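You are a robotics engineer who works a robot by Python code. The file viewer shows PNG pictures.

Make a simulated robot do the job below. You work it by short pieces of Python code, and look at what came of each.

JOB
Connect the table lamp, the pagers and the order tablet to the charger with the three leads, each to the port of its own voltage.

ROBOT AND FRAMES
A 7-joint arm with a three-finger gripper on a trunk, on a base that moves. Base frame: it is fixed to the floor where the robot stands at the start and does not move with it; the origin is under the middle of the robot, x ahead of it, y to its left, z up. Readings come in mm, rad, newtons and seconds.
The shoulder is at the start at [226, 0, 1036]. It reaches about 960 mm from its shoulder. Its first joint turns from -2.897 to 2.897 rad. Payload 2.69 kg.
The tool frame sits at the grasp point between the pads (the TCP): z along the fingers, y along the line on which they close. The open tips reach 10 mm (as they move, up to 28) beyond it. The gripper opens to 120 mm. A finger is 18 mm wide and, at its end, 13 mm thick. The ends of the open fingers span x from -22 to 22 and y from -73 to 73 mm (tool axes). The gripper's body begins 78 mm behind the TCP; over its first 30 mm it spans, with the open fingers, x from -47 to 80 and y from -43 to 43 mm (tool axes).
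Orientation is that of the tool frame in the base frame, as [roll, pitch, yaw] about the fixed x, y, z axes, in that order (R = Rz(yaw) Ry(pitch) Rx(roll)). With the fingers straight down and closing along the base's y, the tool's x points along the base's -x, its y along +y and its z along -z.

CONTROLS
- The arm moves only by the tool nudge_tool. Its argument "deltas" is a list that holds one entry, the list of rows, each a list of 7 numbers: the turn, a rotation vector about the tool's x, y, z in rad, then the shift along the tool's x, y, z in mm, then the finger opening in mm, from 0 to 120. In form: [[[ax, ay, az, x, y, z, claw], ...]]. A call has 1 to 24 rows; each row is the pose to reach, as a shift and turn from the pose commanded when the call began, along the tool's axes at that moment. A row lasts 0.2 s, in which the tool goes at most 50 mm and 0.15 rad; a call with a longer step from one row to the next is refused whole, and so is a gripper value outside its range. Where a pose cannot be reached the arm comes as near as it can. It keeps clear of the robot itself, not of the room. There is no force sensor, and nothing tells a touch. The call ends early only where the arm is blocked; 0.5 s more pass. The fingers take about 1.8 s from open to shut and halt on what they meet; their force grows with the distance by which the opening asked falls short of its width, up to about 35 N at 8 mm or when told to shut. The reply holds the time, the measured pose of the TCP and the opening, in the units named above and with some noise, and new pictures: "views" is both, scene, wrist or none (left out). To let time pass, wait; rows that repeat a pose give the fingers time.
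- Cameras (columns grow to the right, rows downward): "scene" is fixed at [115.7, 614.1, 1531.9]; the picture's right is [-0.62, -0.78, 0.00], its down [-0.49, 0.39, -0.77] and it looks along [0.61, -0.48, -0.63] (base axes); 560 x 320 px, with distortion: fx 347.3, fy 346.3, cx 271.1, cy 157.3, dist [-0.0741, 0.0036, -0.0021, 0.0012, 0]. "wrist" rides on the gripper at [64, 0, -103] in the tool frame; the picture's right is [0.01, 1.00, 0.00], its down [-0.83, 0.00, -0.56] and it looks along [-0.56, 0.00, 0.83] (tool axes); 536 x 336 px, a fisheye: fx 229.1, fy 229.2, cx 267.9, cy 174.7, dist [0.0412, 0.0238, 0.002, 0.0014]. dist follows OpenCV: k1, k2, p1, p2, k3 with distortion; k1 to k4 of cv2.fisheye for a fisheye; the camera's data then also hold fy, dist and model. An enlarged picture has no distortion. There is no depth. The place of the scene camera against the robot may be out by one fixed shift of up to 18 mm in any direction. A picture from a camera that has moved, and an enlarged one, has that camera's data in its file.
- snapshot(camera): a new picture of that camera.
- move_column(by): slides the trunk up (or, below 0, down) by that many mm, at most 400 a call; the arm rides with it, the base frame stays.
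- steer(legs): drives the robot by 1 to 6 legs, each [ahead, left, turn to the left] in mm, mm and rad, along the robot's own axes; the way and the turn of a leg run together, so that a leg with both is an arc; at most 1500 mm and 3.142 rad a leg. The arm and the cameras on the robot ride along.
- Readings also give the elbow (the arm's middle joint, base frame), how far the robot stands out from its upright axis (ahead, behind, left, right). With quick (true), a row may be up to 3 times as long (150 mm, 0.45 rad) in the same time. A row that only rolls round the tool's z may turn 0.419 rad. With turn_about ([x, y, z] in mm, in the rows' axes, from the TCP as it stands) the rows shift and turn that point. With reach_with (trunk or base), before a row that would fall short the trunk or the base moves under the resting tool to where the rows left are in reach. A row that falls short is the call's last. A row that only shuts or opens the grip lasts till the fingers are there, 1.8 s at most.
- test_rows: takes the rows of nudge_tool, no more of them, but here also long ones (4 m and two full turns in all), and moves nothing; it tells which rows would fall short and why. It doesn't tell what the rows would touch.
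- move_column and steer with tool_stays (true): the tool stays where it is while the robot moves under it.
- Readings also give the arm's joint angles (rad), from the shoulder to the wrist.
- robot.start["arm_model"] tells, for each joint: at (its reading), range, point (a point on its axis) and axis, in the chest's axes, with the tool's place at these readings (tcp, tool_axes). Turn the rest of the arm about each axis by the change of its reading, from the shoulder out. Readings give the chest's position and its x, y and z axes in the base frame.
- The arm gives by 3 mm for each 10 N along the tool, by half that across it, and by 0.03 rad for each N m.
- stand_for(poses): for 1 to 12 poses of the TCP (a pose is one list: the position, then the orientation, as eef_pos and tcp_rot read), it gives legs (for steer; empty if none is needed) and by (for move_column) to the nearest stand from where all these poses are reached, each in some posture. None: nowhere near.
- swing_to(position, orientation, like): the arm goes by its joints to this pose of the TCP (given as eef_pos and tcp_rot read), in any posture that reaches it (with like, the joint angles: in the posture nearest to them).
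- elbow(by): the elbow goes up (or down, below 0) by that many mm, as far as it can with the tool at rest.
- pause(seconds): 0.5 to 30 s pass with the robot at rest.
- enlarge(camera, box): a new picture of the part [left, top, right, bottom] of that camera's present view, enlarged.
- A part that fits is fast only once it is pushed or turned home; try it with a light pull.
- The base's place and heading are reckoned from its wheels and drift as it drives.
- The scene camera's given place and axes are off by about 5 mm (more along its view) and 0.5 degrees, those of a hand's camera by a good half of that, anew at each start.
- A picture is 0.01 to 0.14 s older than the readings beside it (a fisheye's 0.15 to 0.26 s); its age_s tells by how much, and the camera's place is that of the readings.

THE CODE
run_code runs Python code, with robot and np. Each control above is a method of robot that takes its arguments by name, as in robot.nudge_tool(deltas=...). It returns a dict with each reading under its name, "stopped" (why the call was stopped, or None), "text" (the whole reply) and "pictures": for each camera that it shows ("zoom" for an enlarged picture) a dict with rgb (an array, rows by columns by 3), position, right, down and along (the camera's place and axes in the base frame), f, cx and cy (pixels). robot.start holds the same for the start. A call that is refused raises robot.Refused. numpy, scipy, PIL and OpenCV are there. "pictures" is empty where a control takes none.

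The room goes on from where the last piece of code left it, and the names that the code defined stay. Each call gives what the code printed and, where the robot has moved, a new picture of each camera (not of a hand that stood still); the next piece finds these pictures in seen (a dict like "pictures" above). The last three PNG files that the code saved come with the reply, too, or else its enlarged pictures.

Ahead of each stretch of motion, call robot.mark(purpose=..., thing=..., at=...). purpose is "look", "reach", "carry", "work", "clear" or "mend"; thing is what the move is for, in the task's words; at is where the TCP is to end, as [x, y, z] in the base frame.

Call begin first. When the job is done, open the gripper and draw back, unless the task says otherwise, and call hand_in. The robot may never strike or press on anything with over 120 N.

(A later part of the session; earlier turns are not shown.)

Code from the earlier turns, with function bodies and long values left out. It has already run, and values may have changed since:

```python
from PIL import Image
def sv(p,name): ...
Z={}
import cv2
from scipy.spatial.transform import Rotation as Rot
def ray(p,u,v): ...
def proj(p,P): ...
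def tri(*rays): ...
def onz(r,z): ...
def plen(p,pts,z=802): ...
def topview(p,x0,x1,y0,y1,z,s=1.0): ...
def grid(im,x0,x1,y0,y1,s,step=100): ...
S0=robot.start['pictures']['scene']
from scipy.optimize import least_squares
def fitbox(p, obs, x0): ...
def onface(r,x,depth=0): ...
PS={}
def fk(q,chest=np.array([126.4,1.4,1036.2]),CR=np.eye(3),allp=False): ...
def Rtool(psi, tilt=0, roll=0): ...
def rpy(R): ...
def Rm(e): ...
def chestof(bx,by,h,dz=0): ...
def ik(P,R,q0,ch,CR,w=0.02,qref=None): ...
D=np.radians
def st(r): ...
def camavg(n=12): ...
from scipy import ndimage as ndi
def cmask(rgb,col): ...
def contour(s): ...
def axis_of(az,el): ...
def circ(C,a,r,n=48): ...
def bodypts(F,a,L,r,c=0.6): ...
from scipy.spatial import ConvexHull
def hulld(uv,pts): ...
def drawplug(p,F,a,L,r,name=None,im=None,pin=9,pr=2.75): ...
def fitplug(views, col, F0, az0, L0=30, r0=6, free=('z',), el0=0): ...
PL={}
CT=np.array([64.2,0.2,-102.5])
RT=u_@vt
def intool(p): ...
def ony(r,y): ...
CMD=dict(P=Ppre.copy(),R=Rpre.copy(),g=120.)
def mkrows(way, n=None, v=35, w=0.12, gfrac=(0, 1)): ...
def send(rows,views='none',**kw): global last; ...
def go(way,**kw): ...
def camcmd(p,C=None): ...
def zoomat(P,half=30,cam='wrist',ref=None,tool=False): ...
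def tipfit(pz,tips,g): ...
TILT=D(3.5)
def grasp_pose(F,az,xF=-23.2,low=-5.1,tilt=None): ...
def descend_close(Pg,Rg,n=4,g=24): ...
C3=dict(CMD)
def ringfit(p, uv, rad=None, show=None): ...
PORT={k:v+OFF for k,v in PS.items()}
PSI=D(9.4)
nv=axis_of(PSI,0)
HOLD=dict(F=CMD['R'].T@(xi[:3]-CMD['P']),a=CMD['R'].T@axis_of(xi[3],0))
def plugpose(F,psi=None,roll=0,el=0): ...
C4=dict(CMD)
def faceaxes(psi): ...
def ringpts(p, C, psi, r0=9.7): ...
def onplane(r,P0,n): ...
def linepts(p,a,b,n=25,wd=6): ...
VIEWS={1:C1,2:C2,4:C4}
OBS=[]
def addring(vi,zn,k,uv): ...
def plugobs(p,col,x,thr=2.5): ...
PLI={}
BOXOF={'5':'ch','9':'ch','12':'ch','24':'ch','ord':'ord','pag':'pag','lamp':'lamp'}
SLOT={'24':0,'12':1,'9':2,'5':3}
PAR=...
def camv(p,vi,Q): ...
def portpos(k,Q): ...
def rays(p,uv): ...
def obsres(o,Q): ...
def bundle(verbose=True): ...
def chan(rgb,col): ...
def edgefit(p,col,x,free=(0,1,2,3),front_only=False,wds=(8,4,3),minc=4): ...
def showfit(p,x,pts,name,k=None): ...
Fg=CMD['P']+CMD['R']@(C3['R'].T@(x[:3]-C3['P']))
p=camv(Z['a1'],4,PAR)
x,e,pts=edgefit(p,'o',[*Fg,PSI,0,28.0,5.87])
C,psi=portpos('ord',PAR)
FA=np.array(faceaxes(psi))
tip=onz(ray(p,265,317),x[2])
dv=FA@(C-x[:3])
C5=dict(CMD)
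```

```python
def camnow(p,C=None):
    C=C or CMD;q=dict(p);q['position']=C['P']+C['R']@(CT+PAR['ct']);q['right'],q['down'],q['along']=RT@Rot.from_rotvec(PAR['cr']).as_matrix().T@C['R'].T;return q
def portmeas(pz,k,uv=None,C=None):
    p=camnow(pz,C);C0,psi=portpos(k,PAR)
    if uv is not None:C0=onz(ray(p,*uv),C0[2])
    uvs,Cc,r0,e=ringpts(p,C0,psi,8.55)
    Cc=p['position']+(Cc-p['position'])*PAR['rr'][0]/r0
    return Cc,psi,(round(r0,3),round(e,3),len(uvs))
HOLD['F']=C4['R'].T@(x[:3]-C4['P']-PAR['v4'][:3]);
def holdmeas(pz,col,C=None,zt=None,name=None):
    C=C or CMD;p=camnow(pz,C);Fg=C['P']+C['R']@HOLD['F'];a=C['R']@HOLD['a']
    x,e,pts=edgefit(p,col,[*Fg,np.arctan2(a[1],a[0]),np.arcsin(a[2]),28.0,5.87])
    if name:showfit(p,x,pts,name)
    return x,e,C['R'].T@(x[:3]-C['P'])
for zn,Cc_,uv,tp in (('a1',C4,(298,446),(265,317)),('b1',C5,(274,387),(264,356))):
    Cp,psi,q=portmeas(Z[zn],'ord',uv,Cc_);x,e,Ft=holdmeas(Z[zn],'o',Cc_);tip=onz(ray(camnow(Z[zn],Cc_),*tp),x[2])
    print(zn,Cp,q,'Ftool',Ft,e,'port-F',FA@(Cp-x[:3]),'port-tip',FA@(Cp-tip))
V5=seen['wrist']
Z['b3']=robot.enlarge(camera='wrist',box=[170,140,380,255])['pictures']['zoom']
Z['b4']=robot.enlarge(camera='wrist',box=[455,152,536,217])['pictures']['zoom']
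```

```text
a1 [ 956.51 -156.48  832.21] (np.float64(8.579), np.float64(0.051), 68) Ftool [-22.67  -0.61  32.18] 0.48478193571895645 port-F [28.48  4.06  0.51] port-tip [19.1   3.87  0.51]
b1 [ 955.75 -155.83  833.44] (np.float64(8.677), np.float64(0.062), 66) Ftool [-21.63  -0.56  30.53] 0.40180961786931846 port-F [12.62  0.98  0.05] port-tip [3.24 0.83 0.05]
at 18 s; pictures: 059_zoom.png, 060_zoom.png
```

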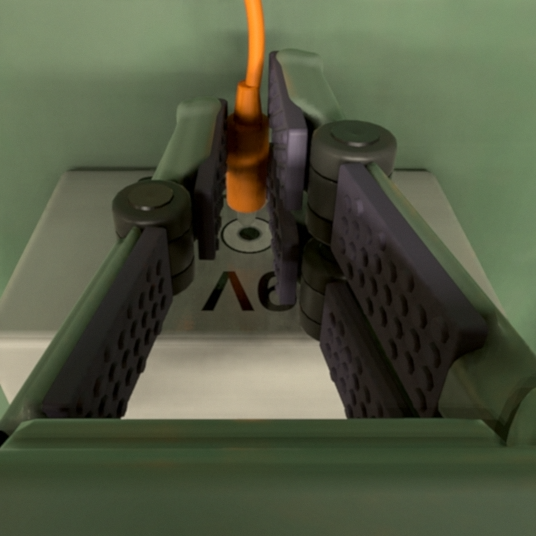

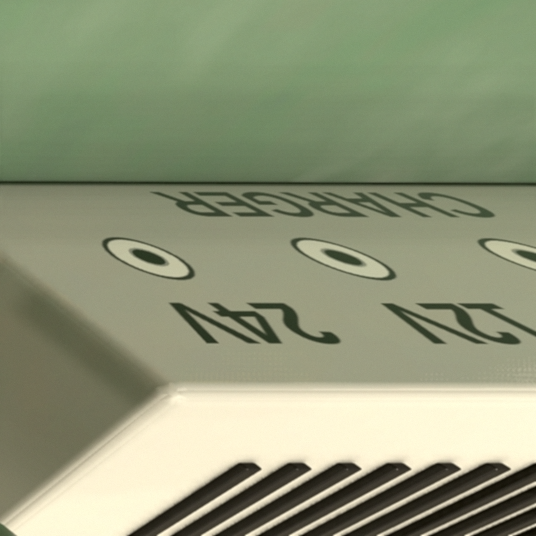

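```python
def addring(vi,zn,k,uv=None):
    p=camnow(Z[zn],VIEWS[vi]);C,psi=portpos(k,PAR)
    if uv is not None:C=onz(ray(p,*uv),C[2])
    uvs,C,r0,e=ringpts(p,C,psi,8.55);print(vi,zn,k,C,round(r0,3),round(e,3),len(uvs));OBS.append(('ring',vi,zn,k,uvs))
def addedge(vi,zn,k,a_,b_,n=10):OBS.append(('edge',vi,zn,k,linepts(Z[zn],a_,b_,n=n)))
addring(5,'b1','ord',(274,387));addring(5,'b4','24',(148,258));addring(5,'b4','12',(343,258))
addedge(5,'b3','ord',(76,169),(155,169));addedge(5,'b3','ord',(398,170),(424,170));addedge(5,'b4','24',(5,182),(530,182))
del VIEWS[3]
bundle()
p=camv(Z['v'],2,PAR)
# plug in the hand, fixed by its height on the table at the grasp
p=camnow(Z['v'],C3);x,e,pts=edgefit(p,'o',[*PAR['o_far'][:2],PAR['zt'][0]+6-0.4,PAR['o_far'][2],0,28,5.87],free=(0,1,3,6));print(x,e,C3['R'].T@(x[:3]-C3['P']))
Ft=C3['R'].T@(x[:3]-C3['P'])
dv=PAR['v5'];Fw=C5['P']+dv[:3]+C5['R']@Rot.from_rotvec(dv[3:]).apply(Ft);C,psi=portpos('ord',PAR);print(FA@(C-Fw))
```

```text
5 b1 ord [ 956.78 -155.64  832.19] 8.677 0.062 66
5 b4 24 [922.38  52.19 832.12] 8.611 0.044 85
5 b4 12 [913.39 105.57 832.32] 8.636 0.049 76
ct [ 0.57 -1.63 -0.01] +- [0.65 0.69 1.  ]
cr [-2.89 -0.02 -1.7 ] +- [1.63 1.66 4.67]
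zt [794.81] +- [1.43]
h [37.88] +- [0.39]
rr [8.59] +- [0.05]
sp [54.12] +- [0.31]
pr [ 5.99 28.17] +- [0.03 0.16]
eo [0.17] +- [0.38]
ch [921.94  50.25   9.56] +- [1.35 1.4  0.28]
o_far [792.42  34.76  97.57] +- [1.02 1.07 0.3 ]
o_near [712.7   25.83  93.56] +- [1.03 1.06 0.33]
ord [ 956.81 -156.25    9.57] +- [1.18 1.06 0.29]
v1 [-0.43  0.26 -0.92  1.26  1.67 -2.02] +- [0.49 0.48 0.46 1.86 1.7  1.56]
v2 [ 0.64 -0.09  0.48 -3.45  2.86  4.39] +- [0.5  0.5  0.4  1.82 1.65 1.58]
v4 [-0.35  0.22  0.61 -0.16 -2.47 -1.63] +- [0.49 0.49 0.39 1.64 1.89 1.55]
v5 [ 0.14 -0.4  -0.17  0.63 -2.3  -1.78] +- [0.49 0.49 0.4  1.68 1.94 1.57]
[('o', '24', 'r', 0.23), ('o', '9', 'r', 0.62), ('o', '5', 'r', 0.53), ('p', '9', 'r', 0.43), ('t', '24', 'r', 0.28), ('t', '12', 'r', 0.15), ('t', '9', 'r', 0.21), ('a5', '24', 'r', 0.18), ('a5', '12', 'r', 0.25), ('a5', '9', 'r', 0.28), ('a3', 'ord', 'r', 0.16), ('a1', 'ord', 'r', 0.21), ('o', '24', 'e', 0.25), ('o', '24', 'e', 0.33), ('t', '24', 'e', 0.47), ('a5', '24', 'e', 0.07), ('a4', 'ord', 'e', 0.24), ('a4', 'ord', 'e', 0.34), ('a3', 'ord', 'e', 0.08), ('m', 'o_far', 'p', 0.25), ('n', 'o_near', 'p', 0.3), ('s', 'o_far', 'p', 0.27), ('b1', 'ord', 'r', 0.26), ('b4', '24', 'r', 0.18), ('b4', '12', 'r', 0.24), ('b3', 'ord', 'e', 0.35), ('b3', 'ord', 'e', 0.19), ('b4', '24', 'e', 0.08)]
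[792.26  34.75 800.41   1.69   0.    28.     5.89] 0.48696904556649656 [-22.6   -0.74  31.61]
[12.42  0.96  0.44]
at 18 s; pictures: none, as the robot has not moved
```

```python
HOLD['F']=Ft
def slide(steps,FA,g=None):
    # steps: (ahead,left,up) from the commanded pose
    g=CMD['g'] if g is None else g
    return send([[0,0,0,*(CMD['R'].T@(FA.T@np.array(s[:3],float))),(s[3] if len(s)>3 else g)] for s in steps])
robot.mark(purpose='work',thing='orange plug into the order tablet',at=list(map(float,CMD['P']+FA.T@[12.4,0.9,0.5])))
r=slide([(1.2,0.9,0.5),(3,0.9,0.5),(5.5,0.9,0.5),(8,0.9,0.5)],FA)
C6=dict(CMD)
Z['c1']=robot.enlarge(camera='wrist',box=[236,140,300,204])['pictures']['zoom']
Z['c2']=robot.enlarge(camera='wrist',box=[170,140,380,255])['pictures']['zoom']
Z['c3']=zoomat(PS['ord']-8*nv,14,'scene',S0)
```

```text
stop None t 18.8 cmd [ 927.97 -159.93  863.03] read-cmd [-0.37  0.33  0.07] fk-cmd [-0.96  0.81  0.25] rot mrad [-2.6   7.09 -0.17] g 11.9 
 q [ 1.08  1.75 -1.62  1.4   1.75 -1.5   0.15] elbow [559.3, -236.8, 1100.5] chest [263.6, 58.1, 1034.4] [-613.0, 0.0]
at 19 s; pictures: scene, wrist, 062_zoom.png, 063_zoom.png, 064_zoom.png
```

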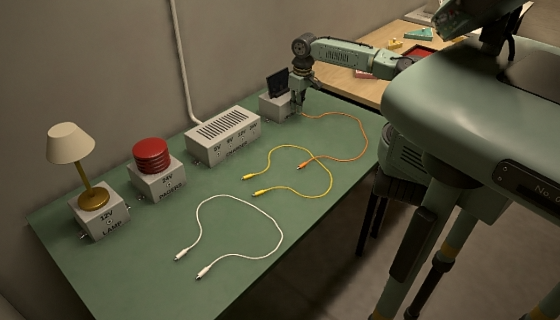

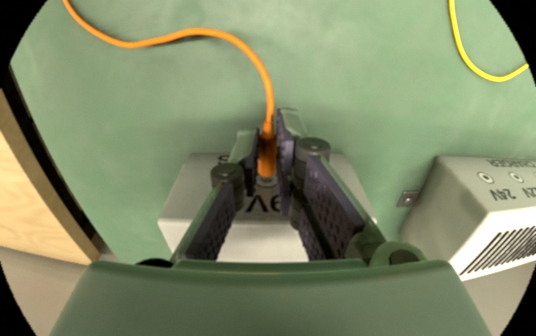

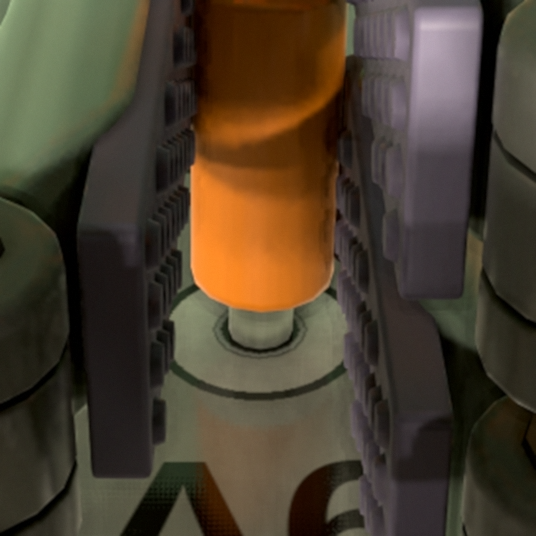

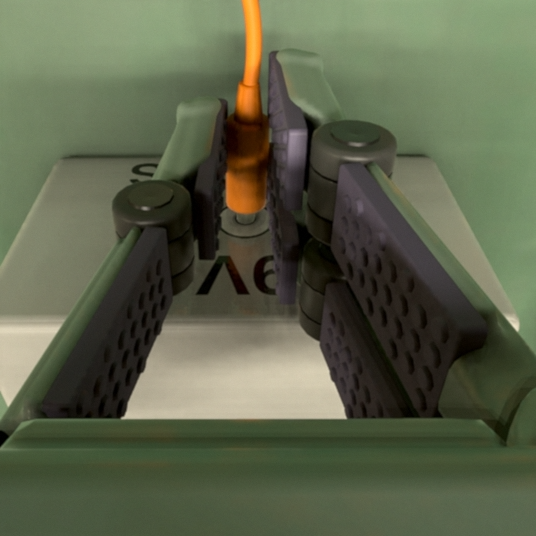

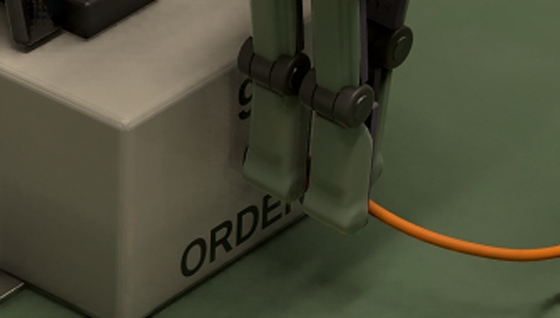

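```python
def gapmeas(pz,k,col,uv=None,C=None,name=None):
    # plug front on the port's axis: where the ring is, and how far the shoulder is from the face
    C=C or CMD;p=camnow(pz,C);C0,psi=portpos(k,PAR);FA=np.array(faceaxes(psi))
    if uv is not None:C0=onz(ray(p,*uv),C0[2])
    uvs,Cc,r0,e=ringpts(p,C0,psi,8.55)
    Cc=p['position']+(Cc-p['position'])*PAR['rr'][0]/r0
    x,e2,pts=edgefit(p,col,[*(C['P']+C['R']@HOLD['F'])[:2],Cc[2],psi,0,28,5.88],free=(0,1,3))
    if name:
        im=drawplug(p,x[:3],axis_of(x[3],0),28,5.88);uv=proj(p,circ(Cc,FA[0],PAR['rr'][0]));cv2.polylines(im,[np.round(uv*16).astype(np.int32)],True,(255,0,0),1,cv2.LINE_AA,4);Image.fromarray(im).save(name)
    print('ring',Cc,'vs model',FA@(Cc-portpos(k,PAR)[0]),round(r0,3),round(e,3),len(uvs),'| gap',FA@(Cc-x[:3]),'az',round(np.degrees(x[3]),1),'Ftool',C['R'].T@(x[:3]-C['P']))
gapmeas(Z['c1'],'ord','o',(260,331),name='a.png')
```

```text
ring [ 959.16 -155.87  832.62] vs model [ 2.37 -0.02 -0.08] 8.575 0.066 36 | gap [ 6.34 -0.1   0.  ] az 7.6 Ftool [-23.19  -0.99  31.89]
at 19 s; pictures: a.png
```

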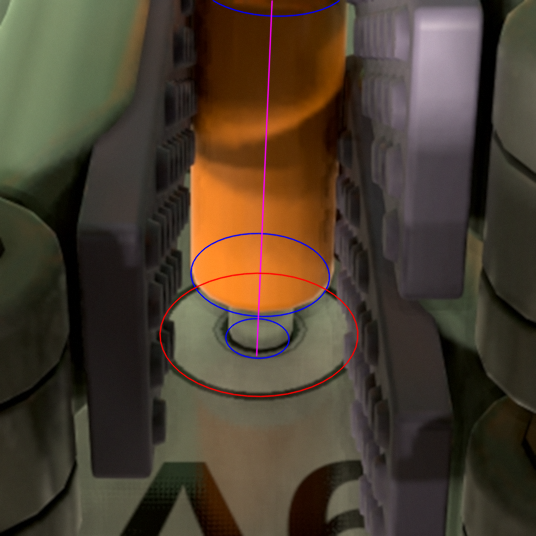

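```python
r=slide([(2,-0.2,0.4),(4,-0.2,0.4),(5.5,-0.2,0.4),(6.5,-0.2,0.4)],FA)
C7=dict(CMD)
Z['d1']=robot.enlarge(camera='wrist',box=[236,140,300,204])['pictures']['zoom']
Z['d2']=robot.enlarge(camera='wrist',box=[170,140,380,255])['pictures']['zoom']
Z['d3']=zoomat(PS['ord']-8*nv,14,'scene',S0)
```

```text
stop None t 19.9 cmd [ 934.41 -159.05  863.43] read-cmd [-2.41 -0.85  0.57] fk-cmd [-1.9   1.39  0.68] rot mrad [-1.66 11.09 -1.17] g 11.9 
 q [ 1.06  1.75 -1.62  1.37  1.75 -1.5   0.14] elbow [560.3, -237.6, 1099.4] chest [263.6, 58.0, 1034.4] [-613.0, 0.0]
at 20 s; pictures: scene, wrist, 067_zoom.png, 068_zoom.png, 069_zoom.png
```

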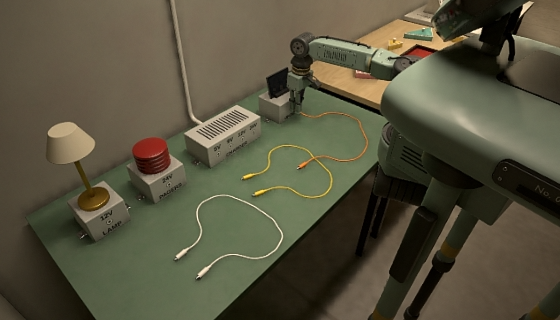

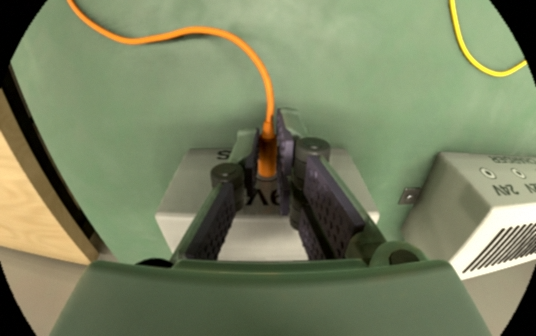

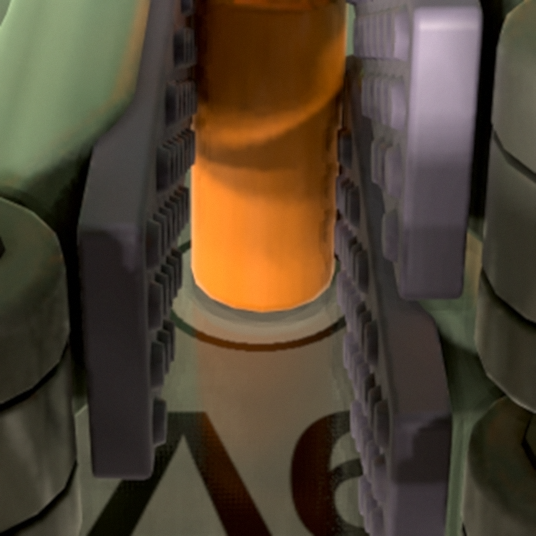

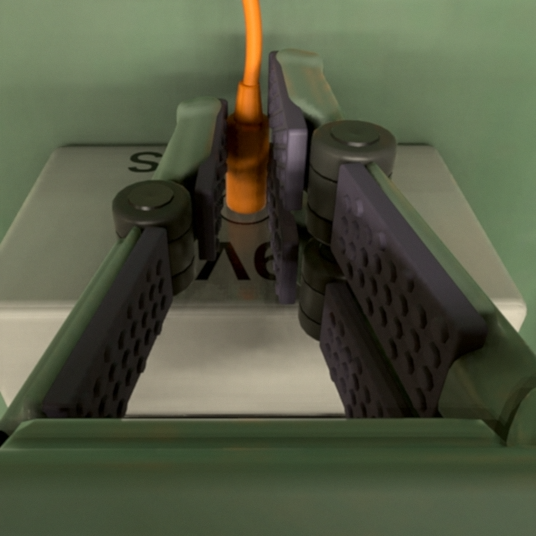

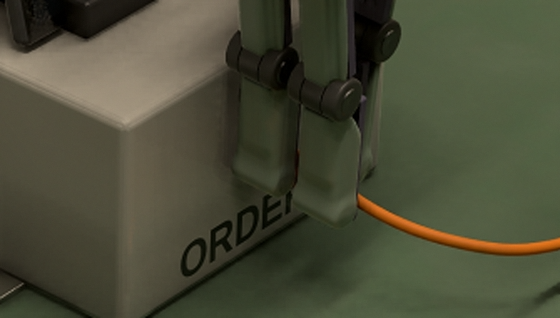

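```python
def arcgap(pz,k,col,C=None,name=None,guess=1.0,Ftool=None):
    # plug on the port's axis at its known place in the hand: slide the ring along the axis till it fits the dark arc
    C=C or CMD;p=camnow(pz,C);C0,psi=portpos(k,PAR);FA=np.array(faceaxes(psi))
    Fg=C['P']+C['R']@(HOLD['F'] if Ftool is None else Ftool)
    x,e2,pts=edgefit(p,col,[*Fg,psi,0,28,5.88],free=(0,1,3))
    g=cv2.GaussianBlur(np.asarray(p['rgb']).astype(np.float32).mean(2),(0,0),0.8)
    up=C['R']@np.array([0,0,-1.]);up-=FA[0]*(up@FA[0]);up/=np.linalg.norm(up);lf=np.cross(up,FA[0])
    t=np.radians(np.linspace(-40,40,41));best=[]
    for d in np.arange(-2,8,0.05):
        for s in np.arange(-1,1.01,0.1):
            uv=proj(p,x[:3]+d*FA[0]+s*lf+PAR['rr'][0]*(np.outer(np.cos(t),up)+np.outer(np.sin(t),lf)))
            f=lambda dv:ndi.map_coordinates(g,[uv[:,1]+dv,uv[:,0]],order=1).mean()
            best.append((f(0)+f(1.5)/2+f(-1.5)/2-f(7)-f(-7),d,s))
    b=min(best);Cc=x[:3]+b[1]*FA[0]+b[2]*lf
    if name:
        im=drawplug(p,x[:3],axis_of(x[3],0),28,5.88);uv=proj(p,circ(Cc,FA[0],PAR['rr'][0]));cv2.polylines(im,[np.round(uv*16).astype(np.int32)],True,(255,0,0),1,cv2.LINE_AA,4);Image.fromarray(im).save(name)
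    print('gap %.2f side %.2f score %.1f'%(b[1],b[2],b[0]),'hand lag',FA@(Cc-C0),'Ftool',C['R'].T@(x[:3]-C['P']))
arcgap(Z['c1'],'ord','o',C6);arcgap(Z['d1'],'ord','o',name='a.png')
```

```text
gap 6.30 side -0.10 score -115.5 hand lag [ 2.14 -0.    0.17] Ftool [-23.01  -0.98  31.63]
gap 1.10 side -0.00 score -132.3 hand lag [ 3.45 -0.09  0.57] Ftool [-23.02  -0.96  31.63]
at 20 s; pictures: a.png
```

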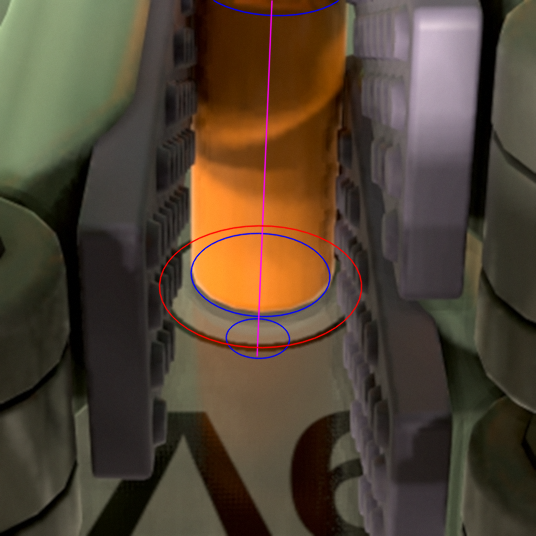

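```python
r=slide([(1.2,0,0),(2.2,0,0)],FA)
C8=dict(CMD)
Z['e1']=robot.enlarge(camera='wrist',box=[236,140,300,204])['pictures']['zoom']
arcgap(Z['e1'],'ord','o')
```

```text
stop None t 20.5 cmd [ 936.58 -158.69  863.43] read-cmd [-4.68 -0.61  1.07] fk-cmd [-3.05  0.56 -0.31] rot mrad [-3.71 10.09 -2.16] g 11.9 
 q [ 1.06  1.75 -1.62  1.37  1.75 -1.5   0.13] elbow [568.0, -234.8, 1096.3] chest [263.3, 59.2, 1035.6] [-613.0, 0.0]
gap -0.20 side -0.00 score -119.5 hand lag [ 4.33 -0.06  0.57] Ftool [-23.    -0.93  31.63]
at 21 s; pictures: scene, wrist, 072_zoom.png
```

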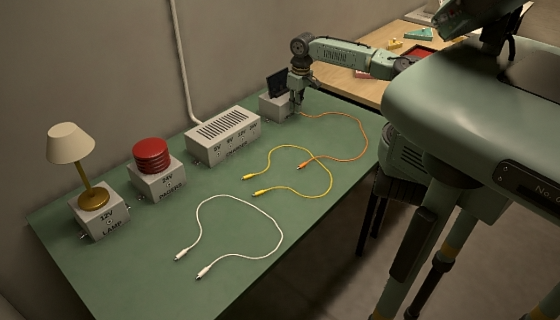

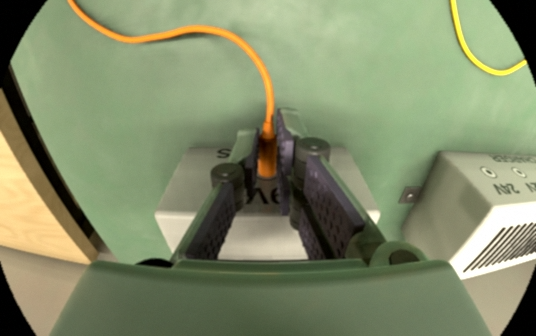

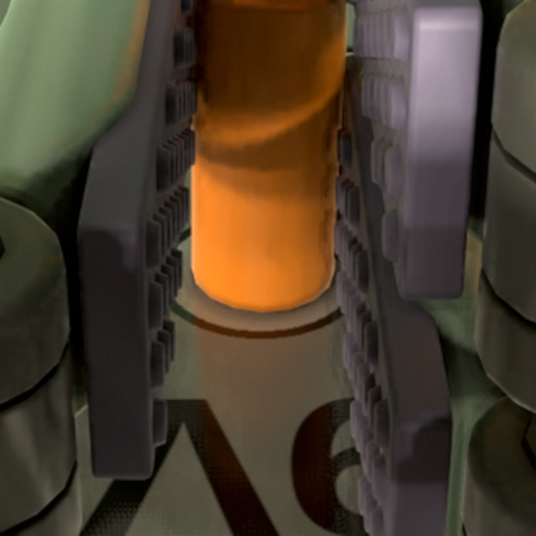

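```python
r=slide([(-3,0,0),(-5.3,0,0)],FA)
C9=dict(CMD)
Z['f1']=robot.enlarge(camera='wrist',box=[236,140,300,204])['pictures']['zoom']
arcgap(Z['f1'],'ord','o')
```

```text
stop None t 21.1 cmd [ 931.35 -159.57  863.43] read-cmd [0.35 0.27 0.77] fk-cmd [1.55 2.42 0.38] rot mrad [-0.73  0.09 -2.18] g 11.9 
 q [ 1.07  1.75 -1.62  1.38  1.75 -1.5   0.14] elbow [566.8, -239.0, 1096.4] chest [263.9, 58.0, 1035.4] [-613.0, 0.0]
gap -0.40 side -0.00 score -124.8 hand lag [-1.18 -0.07  0.57] Ftool [-22.99  -0.94  31.63]
at 21 s; pictures: scene, wrist, 075_zoom.png
```

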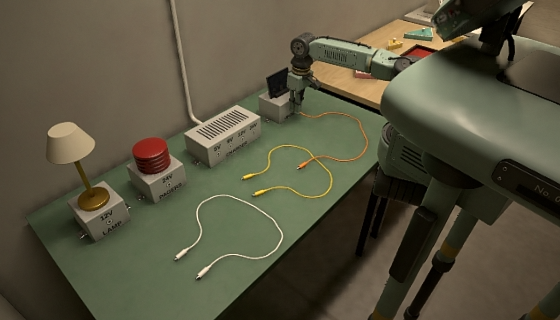

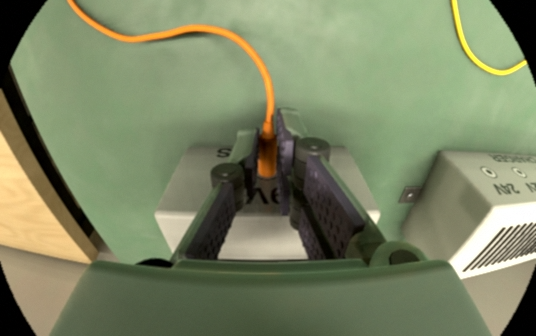

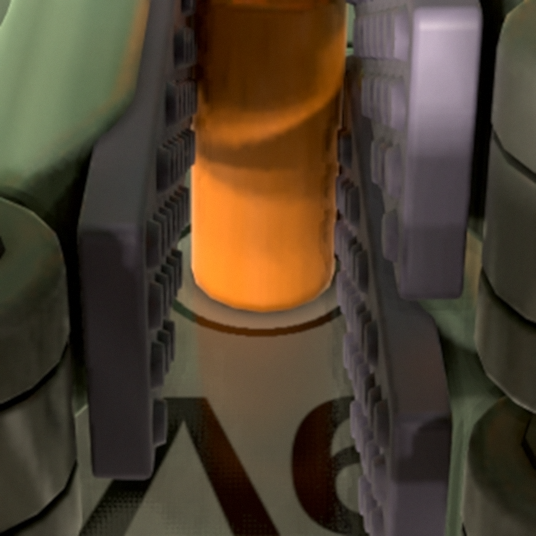

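```python
def scring(p,k,uv):
    C0,psi=portpos(k,PAR);C=onz(ray(p,*uv),835);uvs,Cc,r0,e=ringpts(p,C,psi,8.55);return proj(p,Cc)[0],r0
SO=[]
for zn,k,uv in (('b','5',(254,234)),('b','9',(303,203)),('b','12',(349,174)),('b','24',(393,147)),('c','ord',(310.5,219.5))):
    q,r0=scring(Z[zn],k,uv);SO.append((Z[zn],portpos(k,PAR)[0],q));print(k,q,r0)
for k,uv in (('o_far',(303,92)),('o_near',(393,148))):
    A=onz(ray(Z['f'],*uv),803);x,e,nn=fitplug([Z['f']],'o',A,PAR[k][2],L0=28,r0=6,free=())
    SO.append((Z['f'],np.r_[PAR[k][:2],PAR['zt'][0]+6]-14*axis_of(PAR[k][2],0),proj(Z['f'],x[:3]-14*axis_of(x[3],0))[0]))
def sccam(p,x=None):
    x=SC if x is None else x;q=dict(p);q['position']=np.array(p['position'])+x[:3];R=Rot.from_rotvec(x[3:]).as_matrix()
    for k in ('right','down','along'):q[k]=R@np.array(p[k])
    return q
s=least_squares(lambda x:np.r_[np.concatenate([(proj(sccam(p,x),P)[0]-q)/0.7 for p,P,q in SO]),x[:3]/12,x[3:]/0.008],np.zeros(6));SC=s.x;print(SC[:3],SC[3:]*1e3,s.fun)
ZP=PAR['zt'][0]+6
for k,zn,col,fr,re in (('y_far','f','y',(120,201),(158,187)),('y_near','f','y',(177,281),(217,266)),('w_far','d','w',(140,218),(164,198)),('w_near','d','w',(204,273),(228,252))):
    p=sccam(Z[zn]);A=onz(ray(p,*fr),ZP);Bk=onz(ray(p,*re),ZP);az=np.arctan2(*(A-Bk)[[1,0]])
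    x,e,pts=edgefit(p,col,[*A,az,0,28,5.9],free=(0,1,3),wds=(4,3,2));print(k,x,np.degrees(x[3]),e,len(pts));PL[k]=x
for k,zn,uv in (('pag','j',(328,215)),('lamp','a',(262,201))):
    q,r0=scring(Z[zn],k,uv);P=onz(ray(sccam(Z[zn]),*q),PAR['zt'][0]+PAR['h'][0]);print(k,P);PAR[k]=np.r_[P[:2],D(9.57)]
PSI=D(9.57);nv=axis_of(PSI,0);FA=np.array(faceaxes(PSI))
b=(450,1050,-350,700)
Image.fromarray(grid(topview(sccam(seen['scene']),*b,797,1.2),*b,1.2)).save('top.png')
```

```text
5 [253.5  233.52] 8.58711336723938
9 [302.55 203.11] 8.665460967147288
12 [348.92 174.3 ] 8.694879039413795
24 [393.06 147.  ] 8.657555471450928
ord [309.96 219.55] 8.702884540722394
[  5.56   4.99 -17.48] [-1.61 -3.14 -7.62] [-0.17  0.27  0.15  0.04  0.47 -0.09  0.46 -0.21  0.18 -0.42 -0.44  0.58 -0.41 -0.22  0.46  0.42 -1.46 -0.2  -0.39 -0.95]
y_far [780.33 192.87 800.81   1.37   0.    28.     5.9 ] 78.72620122995825 0.08090823227229293 101
y_near [704.28 207.03 800.81   1.39   0.    28.     5.9 ] 79.56597241642677 0.07897045927444424 103
w_far [649.21 486.81 800.81   1.79   0.    28.     5.9 ] 102.68815141410292 0.6000260016390371 173
w_near [571.38 470.14 800.81   1.82   0.    28.     5.9 ] 104.39822701623498 0.6949272617662245 173
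pag [864.1  395.64 832.7 ]
lamp [832.88 581.67 832.7 ]
at 21 s; pictures: top.png
```

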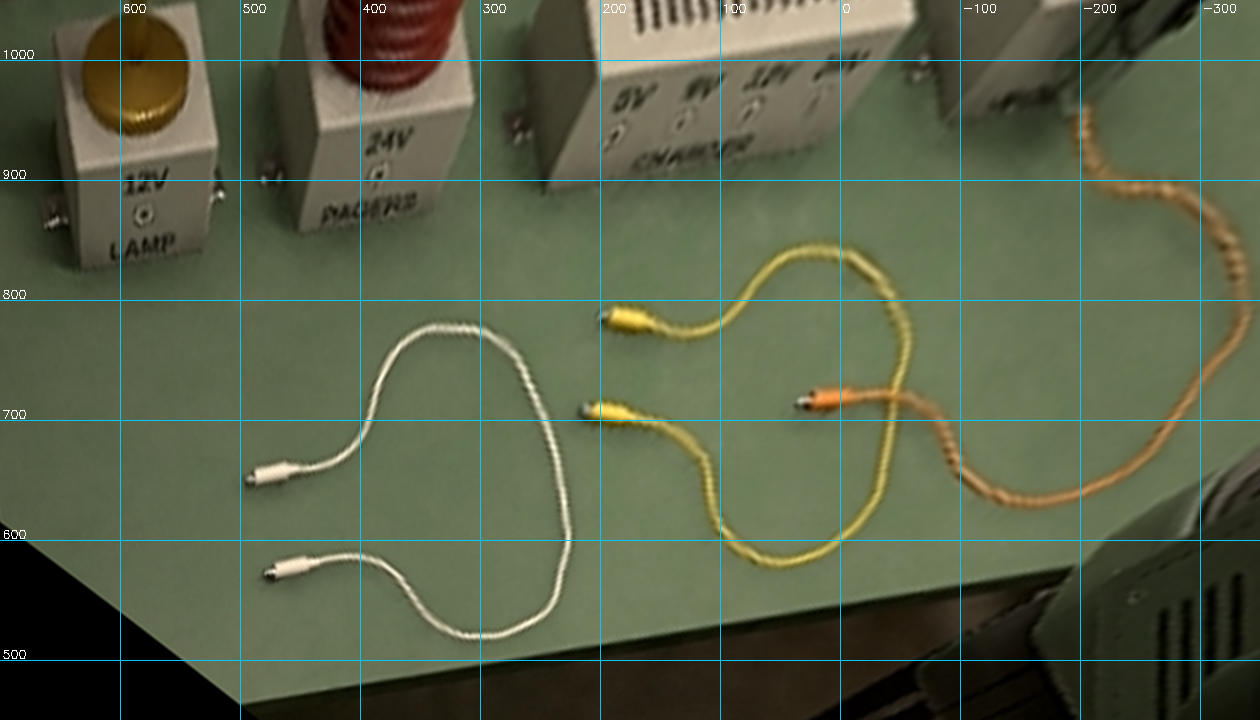

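```python
FT=np.array([-23.0,-0.74,31.6])
def grasp_pose(F,az):
    R=Rtool(az,TILT);return np.r_[F[:2],ZP]-R@FT,R
def release(g=30):
    return [0,0,0,0,0,0,g]
def leave_and_reach(k,thing,via,up=26,v=38,w=0.125):
    Pg,Rg=grasp_pose(PL[k][:3],PL[k][3])
    upv=-CMD['R'][:,2]
    P1=CMD['P']+upv*32-nv*8
    robot.mark(purpose='clear',thing='plug just seated',at=list(map(float,P1)))
    send([[0,0,0,0,0,0,30]])
    robot.mark(purpose='reach',thing=thing,at=list(map(float,Pg)))
    way=[(P1,CMD['R'],30)]+[(P,R,30) for P,R in via]+[(Pg+[0,0,up],Rg,30)]
    rows=mkrows(way,v=v,w=w);print(len(rows),np.linalg.norm(np.diff(rows[:,3:6],axis=0),axis=1).max(),np.linalg.norm(np.diff(rows[:,:3],axis=0),axis=1).max())
    return send(rows)
r=leave_and_reach('y_far','yellow lead, plug for the charger 24V port',[(np.array([860,-60,915.]),Rtool(D(32),TILT)),(np.array([790,120,895.]),Rtool(D(70),TILT))])
VIEWS[10]=dict(CMD)
Z['g1']=robot.enlarge(camera='wrist',box=[228,105,308,185])['pictures']['zoom']
Z['g2']=zoomat(PS['ord']-15*nv,14,'scene',S0)
```

```text
stop None t 21.9 cmd [ 931.35 -159.57  863.43] read-cmd [ 0.25 -0.33 -2.03] fk-cmd [ 1.23 -0.21 -0.44] rot mrad [-0.73  0.09 -2.18] g 29.6 
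 q [ 1.07  1.75 -1.62  1.38  1.75 -1.49  0.14] elbow [565.4, -236.7, 1098.9] chest [264.0, 57.8, 1035.4] [-613.0, 0.0]
16 39.11260791231476 0.13200682500959274
stop None t 25.5 cmd [774.74 168.61 856.95] read-cmd [ 3.66  2.79 -2.65] fk-cmd [ 3.24  3.89 -2.95] rot mrad [2.85 6.09 4.42] g 29.6 
 q [ 0.81  1.76 -1.54  2.08  1.76 -1.45 -0.11] elbow [631.4, -173.1, 1107.1] chest [262.7, 57.9, 1037.5] [-613.0, 0.0]
at 26 s; pictures: scene, wrist, 079_zoom.png, 080_zoom.png
```

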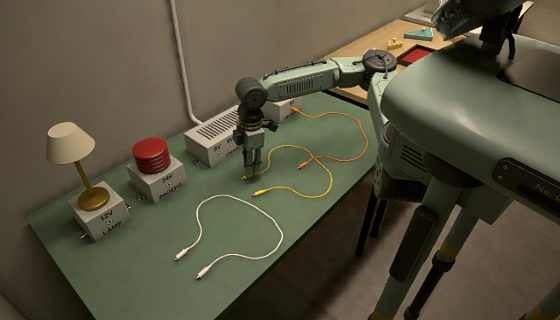

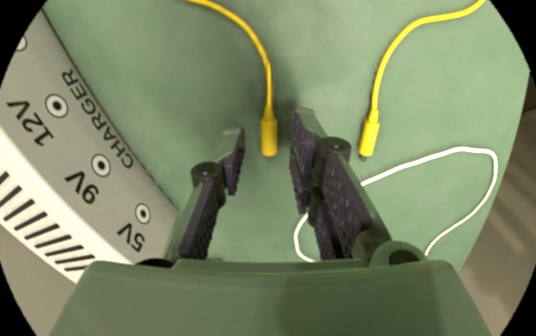

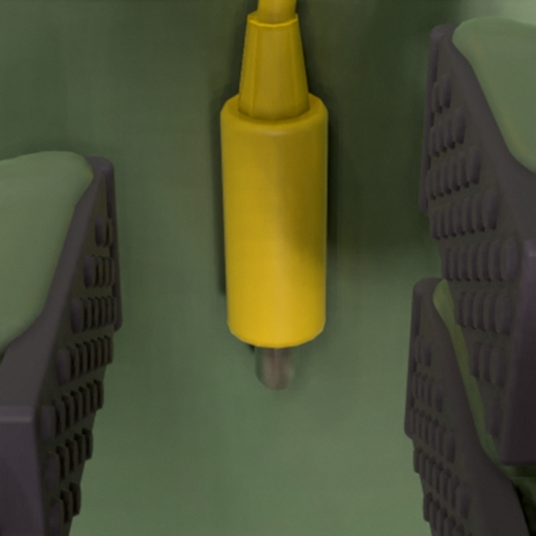

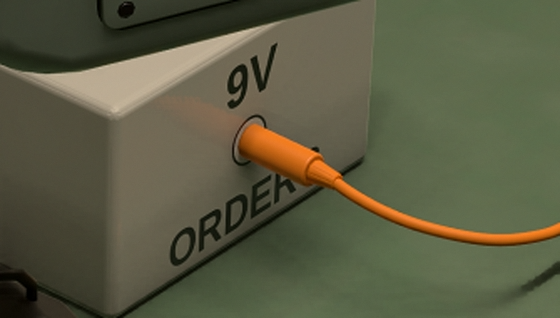

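```python
Z['g3']=robot.enlarge(camera='wrist',box=[228,105,308,185])['pictures']['zoom']
Z['g4']=robot.enlarge(camera='wrist',box=[30,85,170,235])['pictures']['zoom']
Z['g5']=robot.enlarge(camera='wrist',box=[340,100,400,170])['pictures']['zoom']
for zn in ('g1','g3'):
    p=camnow(Z[zn]);x,e,pts=edgefit(p,'y',[*PL['y_far'][:4],0,28,5.87],wds=(16,8,4,3));print(zn,x,np.degrees(x[3]),e,len(pts),'reported cam - cmd cam',Z[zn]['position']-p['position'])
    x2,e,nn=fitplug([p],'y',x[:3],x[3],L0=28,r0=6,free=('z',));print(x2,e)
print(seen['wrist']['position']-p['position'])
for k in ('12','9','5'):print(k,proj(camnow(Z['g4']),portpos(k,PAR)[0]))
```

```text
g1 [778.59 191.91 802.16   1.39   0.    28.     5.87] 79.89596331496332 0.20295709503719195 188 reported cam - cmd cam [ 0.42  3.71 -1.22]
[779.17 195.07 797.13   1.4    0.    28.     6.  ] 0.5381922500489466
g3 [778.59 191.93 802.13   1.39   0.    28.     5.87] 79.90086214596023 0.1964349149327802 188 reported cam - cmd cam [ 0.42  3.71 -1.22]
[779.05 194.41 798.18   1.4    0.    28.     6.  ] 0.6255331460327226
[ 0.42  3.71 -1.22]
12 [[148.72 122.78]]
9 [[335.57 294.24]]
5 [[458.21 406.79]]
at 26 s; pictures: 082_zoom.png, 083_zoom.png, 084_zoom.png
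```

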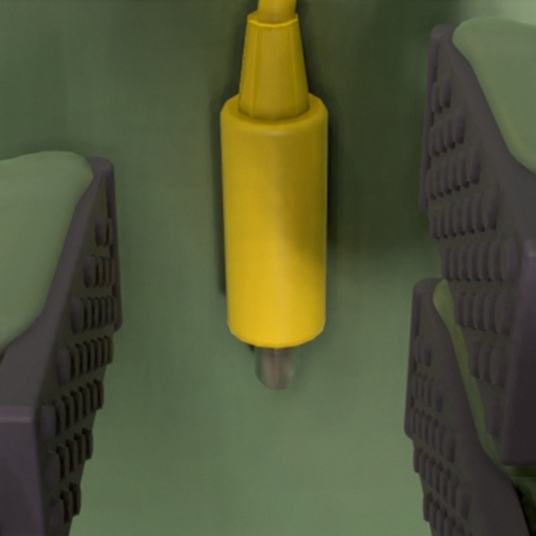

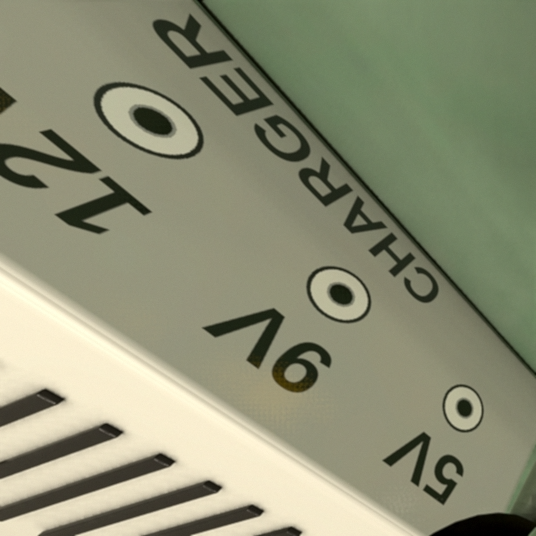

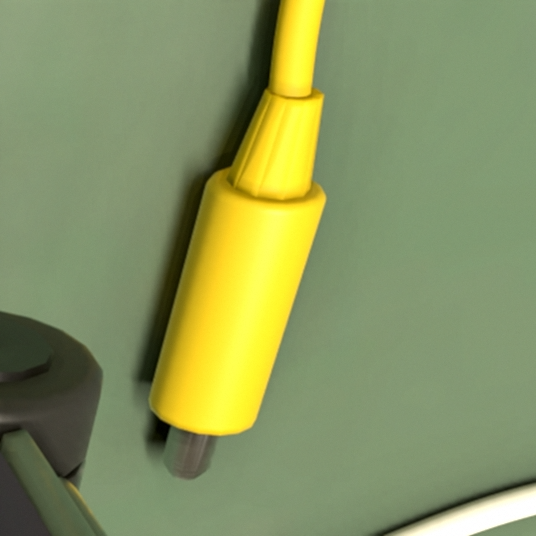

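```python
def localise(vi,sig=1.5):
    obs=[o for o in OBS if o[1]==vi]
    def f(x):
        Q=dict(PAR);Q['v%d'%vi]=x;return np.concatenate([obsres(o,Q) for o in obs]+[x/np.r_[[sig]*3,[0.004]*3]])
    s=least_squares(f,np.zeros(6),x_scale='jac');PAR['v%d'%vi]=s.x;print('view',vi,s.x[:3],s.x[3:]*1e3,np.sqrt(np.mean(s.fun**2)).round(2))
addring(10,'g4','12',(149,120));addring(10,'g4','9',(339,294));addring(10,'g4','5',(463,408));addedge(10,'g4','24',(205,6),(530,367))
localise(10)
for zn,k in (('g3','y_far'),('g5','y_near')):
    p=camv(Z[zn],10,PAR)
    x,e,pts=edgefit(p,'y',[*PL[k][:2],ZP,PL[k][3],0,28,5.87],free=(0,1,3,6),wds=(20,10,4,3));print(zn,x,np.degrees(x[3]),e,len(pts));PL[k]=x
    x,e,pts=edgefit(p,'y',[*x[:4],0,28,5.87],wds=(4,3));print('  free z',x,e)
```

```text
10 g4 12 [912.21 103.49 832.33] 8.642 0.031 90
10 g4 9 [902.83 157.35 832.45] 8.666 0.031 90
10 g4 5 [893.57 211.41 832.43] 8.627 0.025 90
view 10 [ 2.79  0.87 -0.69] [-2.47  2.49  4.9 ] 0.27
g3 [781.38 193.02 800.81   1.39   0.    28.     5.9 ] 79.62964671162804 0.20080361359390508 188
  free z [781.32 192.68 801.38   1.39   0.    28.     5.87] 0.20039884209964498
g5 [703.4  207.34 800.81   1.39   0.    28.     5.93] 79.8439664191936 0.09675243773823183 188
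  free z [703.95 206.44 802.18   1.39   0.    28.     5.87] 0.09745778994363263
at 26 s; pictures: none, as the robot has not moved
```

```python
Pg,Rg=grasp_pose(PL['y_far'][:3],PL['y_far'][3]);Pg=Pg-0.4*PAR['v10'][:3];print(Pg)
r=go([(Pg,Rg,24)],n=4)
Z['h1']=robot.enlarge(camera='wrist',box=[232,122,304,194])['pictures']['zoom']
def intoolplug(pz,col,Ft=None,name=None,free=(0,1,2,3)):
    p=camnow(pz);Fg=CMD['P']+CMD['R']@(FT if Ft is None else Ft);a=-CMD['R'][:,0]
    x,e,pts=edgefit(p,col,[*Fg,np.arctan2(a[1],a[0]),0,28,5.89],wds=(20,10,4,3),free=free)
    if name:showfit(p,x,pts,name)
    Ft=CMD['R'].T@(x[:3]-CMD['P']);print('Ftool',Ft,'az rel %.2f'%np.degrees(x[3]-np.arctan2(a[1],a[0])),round(e,2),len(pts));return x,Ft
x,Ft=intoolplug(Z['h1'],'y',name='a.png')
```

```text
[775.05 168.32 831.23]
stop None t 26.9 cmd [775.05 168.32 831.23] read-cmd [ 2.55  1.68 -0.73] fk-cmd [ 1.8   2.75 -1.05] rot mrad [-1.46  3.08  2.21] g 28.2 
 q [ 0.81  1.74 -1.59  2.09  1.72 -1.42 -0.12] elbow [635.1, -177.9, 1095.5] chest [262.6, 56.9, 1036.4] [-613.0, 0.0]
Ftool [-22.19  -1.21  30.65] az rel 0.03 0.19 187
at 27 s; pictures: scene, wrist, a.png
```

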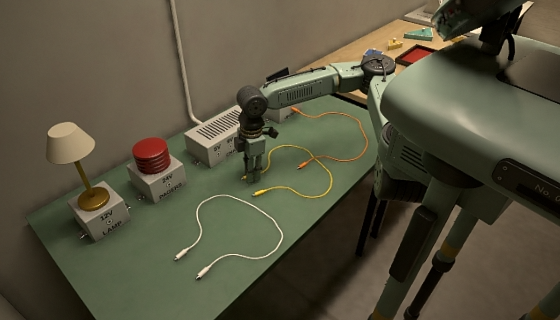

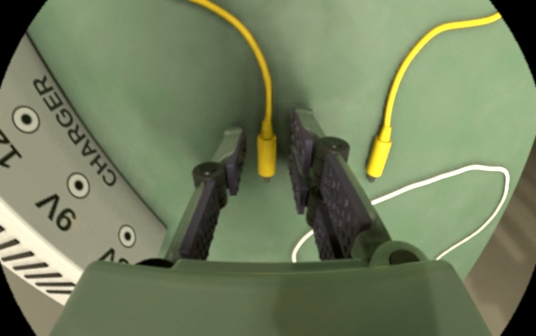

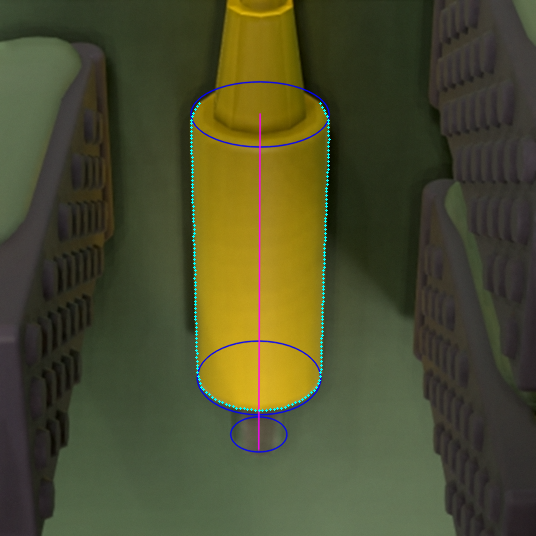

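```python
def close_on():
    r=send([[0,0,0,0,0,0,0]]);return r
def carry_rows(way,v=26,w=0.11):
    rows=mkrows(way,v=v,w=w)
    if len(rows)<=22: # creep the last bit so that the arm settles
        a,b=rows[-2],rows[-1];rows=np.vstack([rows[:-1],a+(b-a)*0.8,b])
    print(len(rows),np.linalg.norm(np.diff(rows[:,3:6],axis=0),axis=1).max().round(1),np.linalg.norm(np.diff(rows[:,:3],axis=0),axis=1).max().round(3));return rows
r=close_on()
Z['h2']=robot.enlarge(camera='wrist',box=[232,122,304,194])['pictures']['zoom']
x1,Ft1=intoolplug(Z['h2'],'y')
assert 10.5<r['gripper_width']<13
ray_o=CT+PAR['ct'];HOLD['F']=ray_o+(Ft1-ray_o)*(31.1-ray_o[2])/(Ft1[2]-ray_o[2]);HOLD['a']=CMD['R'].T@axis_of(PL['y_far'][3],0);print(HOLD)
F0=CMD['P']+CMD['R']@HOLD['F'];C,psi=portpos('24',PAR)
way=[(*plugpose(F0+[0,-4,26],PL['y_far'][3]),0),(*plugpose([815,110,852],D(48)),0),(*plugpose(C-50*nv+[0,2,6],D(14)),0),(*plugpose(C-15.5*nv),0)]
robot.mark(purpose='carry',thing='yellow plug to the charger 24V port',at=list(map(float,way[-1][0])))
r=send(carry_rows(way))
Z['i1']=robot.enlarge(camera='wrist',box=[236,140,300,204])['pictures']['zoom']
```

```text
stop None t 27.9 cmd [775.05 168.32 831.23] read-cmd [ 2.55  1.68 -0.83] fk-cmd [ 1.8   2.75 -1.05] rot mrad [-1.46  3.08  2.21] g 12.3 
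 q [ 0.81  1.74 -1.59  2.09  1.72 -1.42 -0.12] elbow [635.1, -177.9, 1095.5] chest [262.6, 56.9, 1036.4] [-613.0, 0.0]
Ftool [-23.23  -0.68  31.9 ] az rel -0.71 0.59 184
{'F': array([-22.7 ,  -0.69,  31.1 ]), 'a': array([-1.  ,  0.  ,  0.06])}
19 16.2 0.124
stop None t 32.1 cmd [882.33  44.27 862.35] read-cmd [-0.33 -0.87 -1.15] fk-cmd [ 0.45  0.6  -2.65] rot mrad [ 6.56  0.08 -0.56] g 12.3 
 q [ 0.92  1.83 -1.63  1.78  1.77 -1.42  0.67] elbow [601.0, -201.3, 1129.4] chest [263.1, 58.5, 1036.6] [-613.0, 0.0]
at 32 s; pictures: scene, wrist, 089_zoom.png, 091_zoom.png
```

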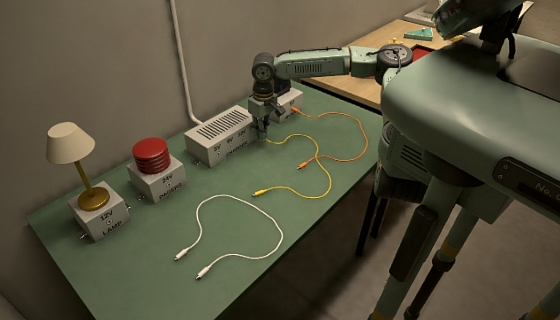

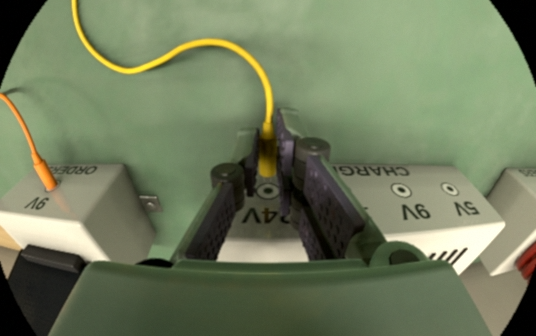

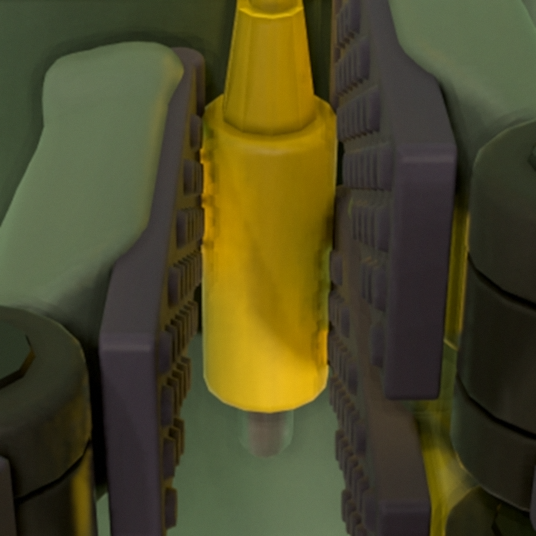

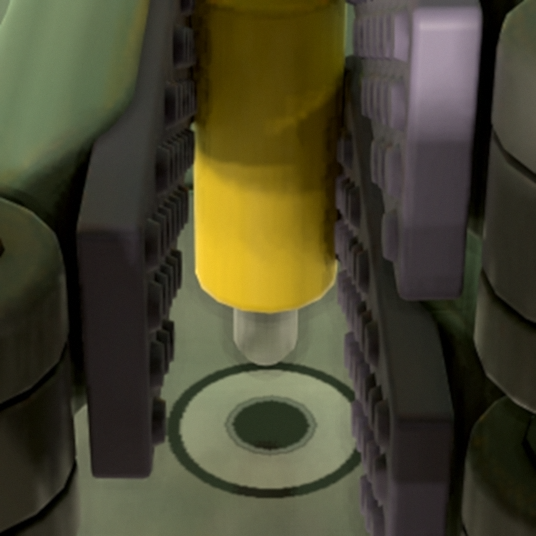

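```python
VIEWS[11]=dict(CMD)
Z['i2']=robot.enlarge(camera='wrist',box=[385,160,470,215])['pictures']['zoom']
Z['i3']=robot.enlarge(camera='wrist',box=[170,140,380,255])['pictures']['zoom']
def autoedge(vi,zn,k,l0,l1,wd=10):
    p=camv(Z[zn],vi,PAR);C,psi=portpos(k,PAR);n,l,u=faceaxes(psi);uv=proj(p,[C+l*l0-u*PAR['h'][0],C+l*l1-u*PAR['h'][0]]);q=linepts(Z[zn],uv[0],uv[1],n=10,wd=wd);OBS.append(('edge',vi,zn,k,q));print('edge',uv.ravel(),q[0],q[-1])
def offset(vi,zn,k,col,tp):
    p=camv(Z[zn],vi,PAR);dv=PAR['v%d'%vi];C=VIEWS[vi];R=C['R']@Rot.from_rotvec(dv[3:]).as_matrix();Fg=C['P']+dv[:3]+R@HOLD['F'];Cp,psi=portpos(k,PAR);FA=np.array(faceaxes(psi))
    x,e,pts=edgefit(p,col,[*Fg,psi,0,28,5.88],free=(0,1,3));tip=onz(ray(p,*tp),x[2])
    print('port-F',FA@(Cp-x[:3]),'port-tip',FA@(Cp-tip),'Ftool',R.T@(x[:3]-C['P']-dv[:3]),'az',np.degrees(x[3]).round(1))
    Cr,_,q=portmeas(Z[zn],k,None,C);print('by ring alone',FA@(Cr-(C['P']+C['R']@(R.T@(x[:3]-C['P']-dv[:3])))),q)
    return FA@(Cp-x[:3]),FA@(Cp-tip)
addring(11,'i1','24',(271,428));addring(11,'i2','9');addring(11,'i2','5');localise(11);autoedge(11,'i2','9',-5,60);localise(11)
dF,dT=offset(11,'i1','24','y',(266,364))
```

```text
11 i1 24 [923.62  51.18 832.51] 8.645 0.069 75
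11 i2 9 [903.85 157.67 834.79] 8.585 0.034 90
11 i2 5 [894.83 211.24 834.94] 8.518 0.03 90
view 11 [ 0.05 -0.44 -1.5 ] [4.59 4.91 1.76] 0.31
edge [-28.55 154.6  269.96 156.02] [-28.51 144.6 ] [269.97 155.52]
view 11 [-0.01 -0.45 -1.6 ] [4.52 2.57 1.74] 0.44
port-F [15.6   0.52  1.66] port-tip [5.81 0.35 1.66] Ftool [-22.76  -0.59  31.1 ] az 9.0
by ring alone [16.52  0.53  0.66] (np.float64(8.506), np.float64(0.069), 75)
at 32 s; pictures: 093_zoom.png, 094_zoom.png
```

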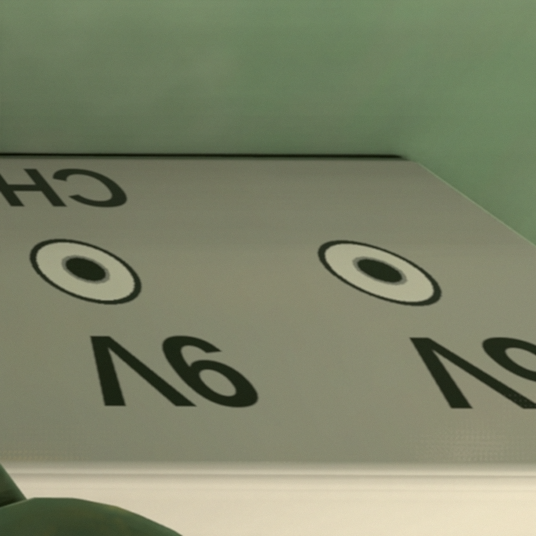

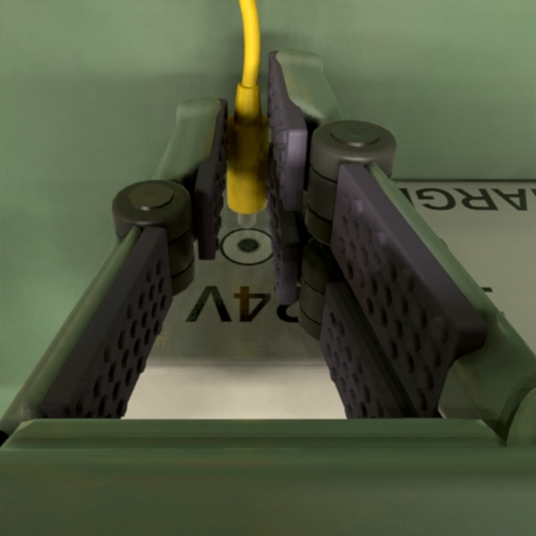

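```python
OBS.pop();autoedge(11,'i2','9',5,80);localise(11);dF,dT=offset(11,'i1','24','y',(266,364))
robot.mark(purpose='work',thing='yellow plug into the charger 24V port',at=list(map(float,CMD['P']+FA.T@[15.7,0.4,1.4])))
r=slide([(2.5,0.4,1.4),(5,0.4,1.4),(8,0.4,1.4),(11,0.4,1.4)],FA)
Z['j1']=robot.enlarge(camera='wrist',box=[236,140,300,204])['pictures']['zoom']
arcgap(Z['j1'],'24','y')
```

```text
edge [ 17.52 154.47 361.94 156.11] [ 17.52 154.07] [361.94 155.81]
view 11 [ 0.01 -0.44 -1.54] [4.58 3.74 1.78] 0.32
port-F [15.61  0.52  1.63] port-tip [5.83 0.36 1.63] Ftool [-22.76  -0.59  31.1 ] az 9.0
by ring alone [16.51  0.53  0.66] (np.float64(8.506), np.float64(0.069), 75)
stop None t 33.3 cmd [893.11  46.49 863.75] read-cmd [-0.91 -0.29 -1.35] fk-cmd [-0.71  1.62 -3.07] rot mrad [ 0.56  5.09 -0.57] g 12.3 
 q [ 0.9   1.82 -1.63  1.74  1.77 -1.43  0.65] elbow [607.7, -192.6, 1125.2] chest [262.7, 58.4, 1036.6] [-613.0, 0.0]
gap 5.70 side -0.20 score -101.5 hand lag [ 1.64 -0.13  1.4 ] Ftool [-23.14  -1.01  31.13]
at 33 s; pictures: scene, wrist, 096_zoom.png
```

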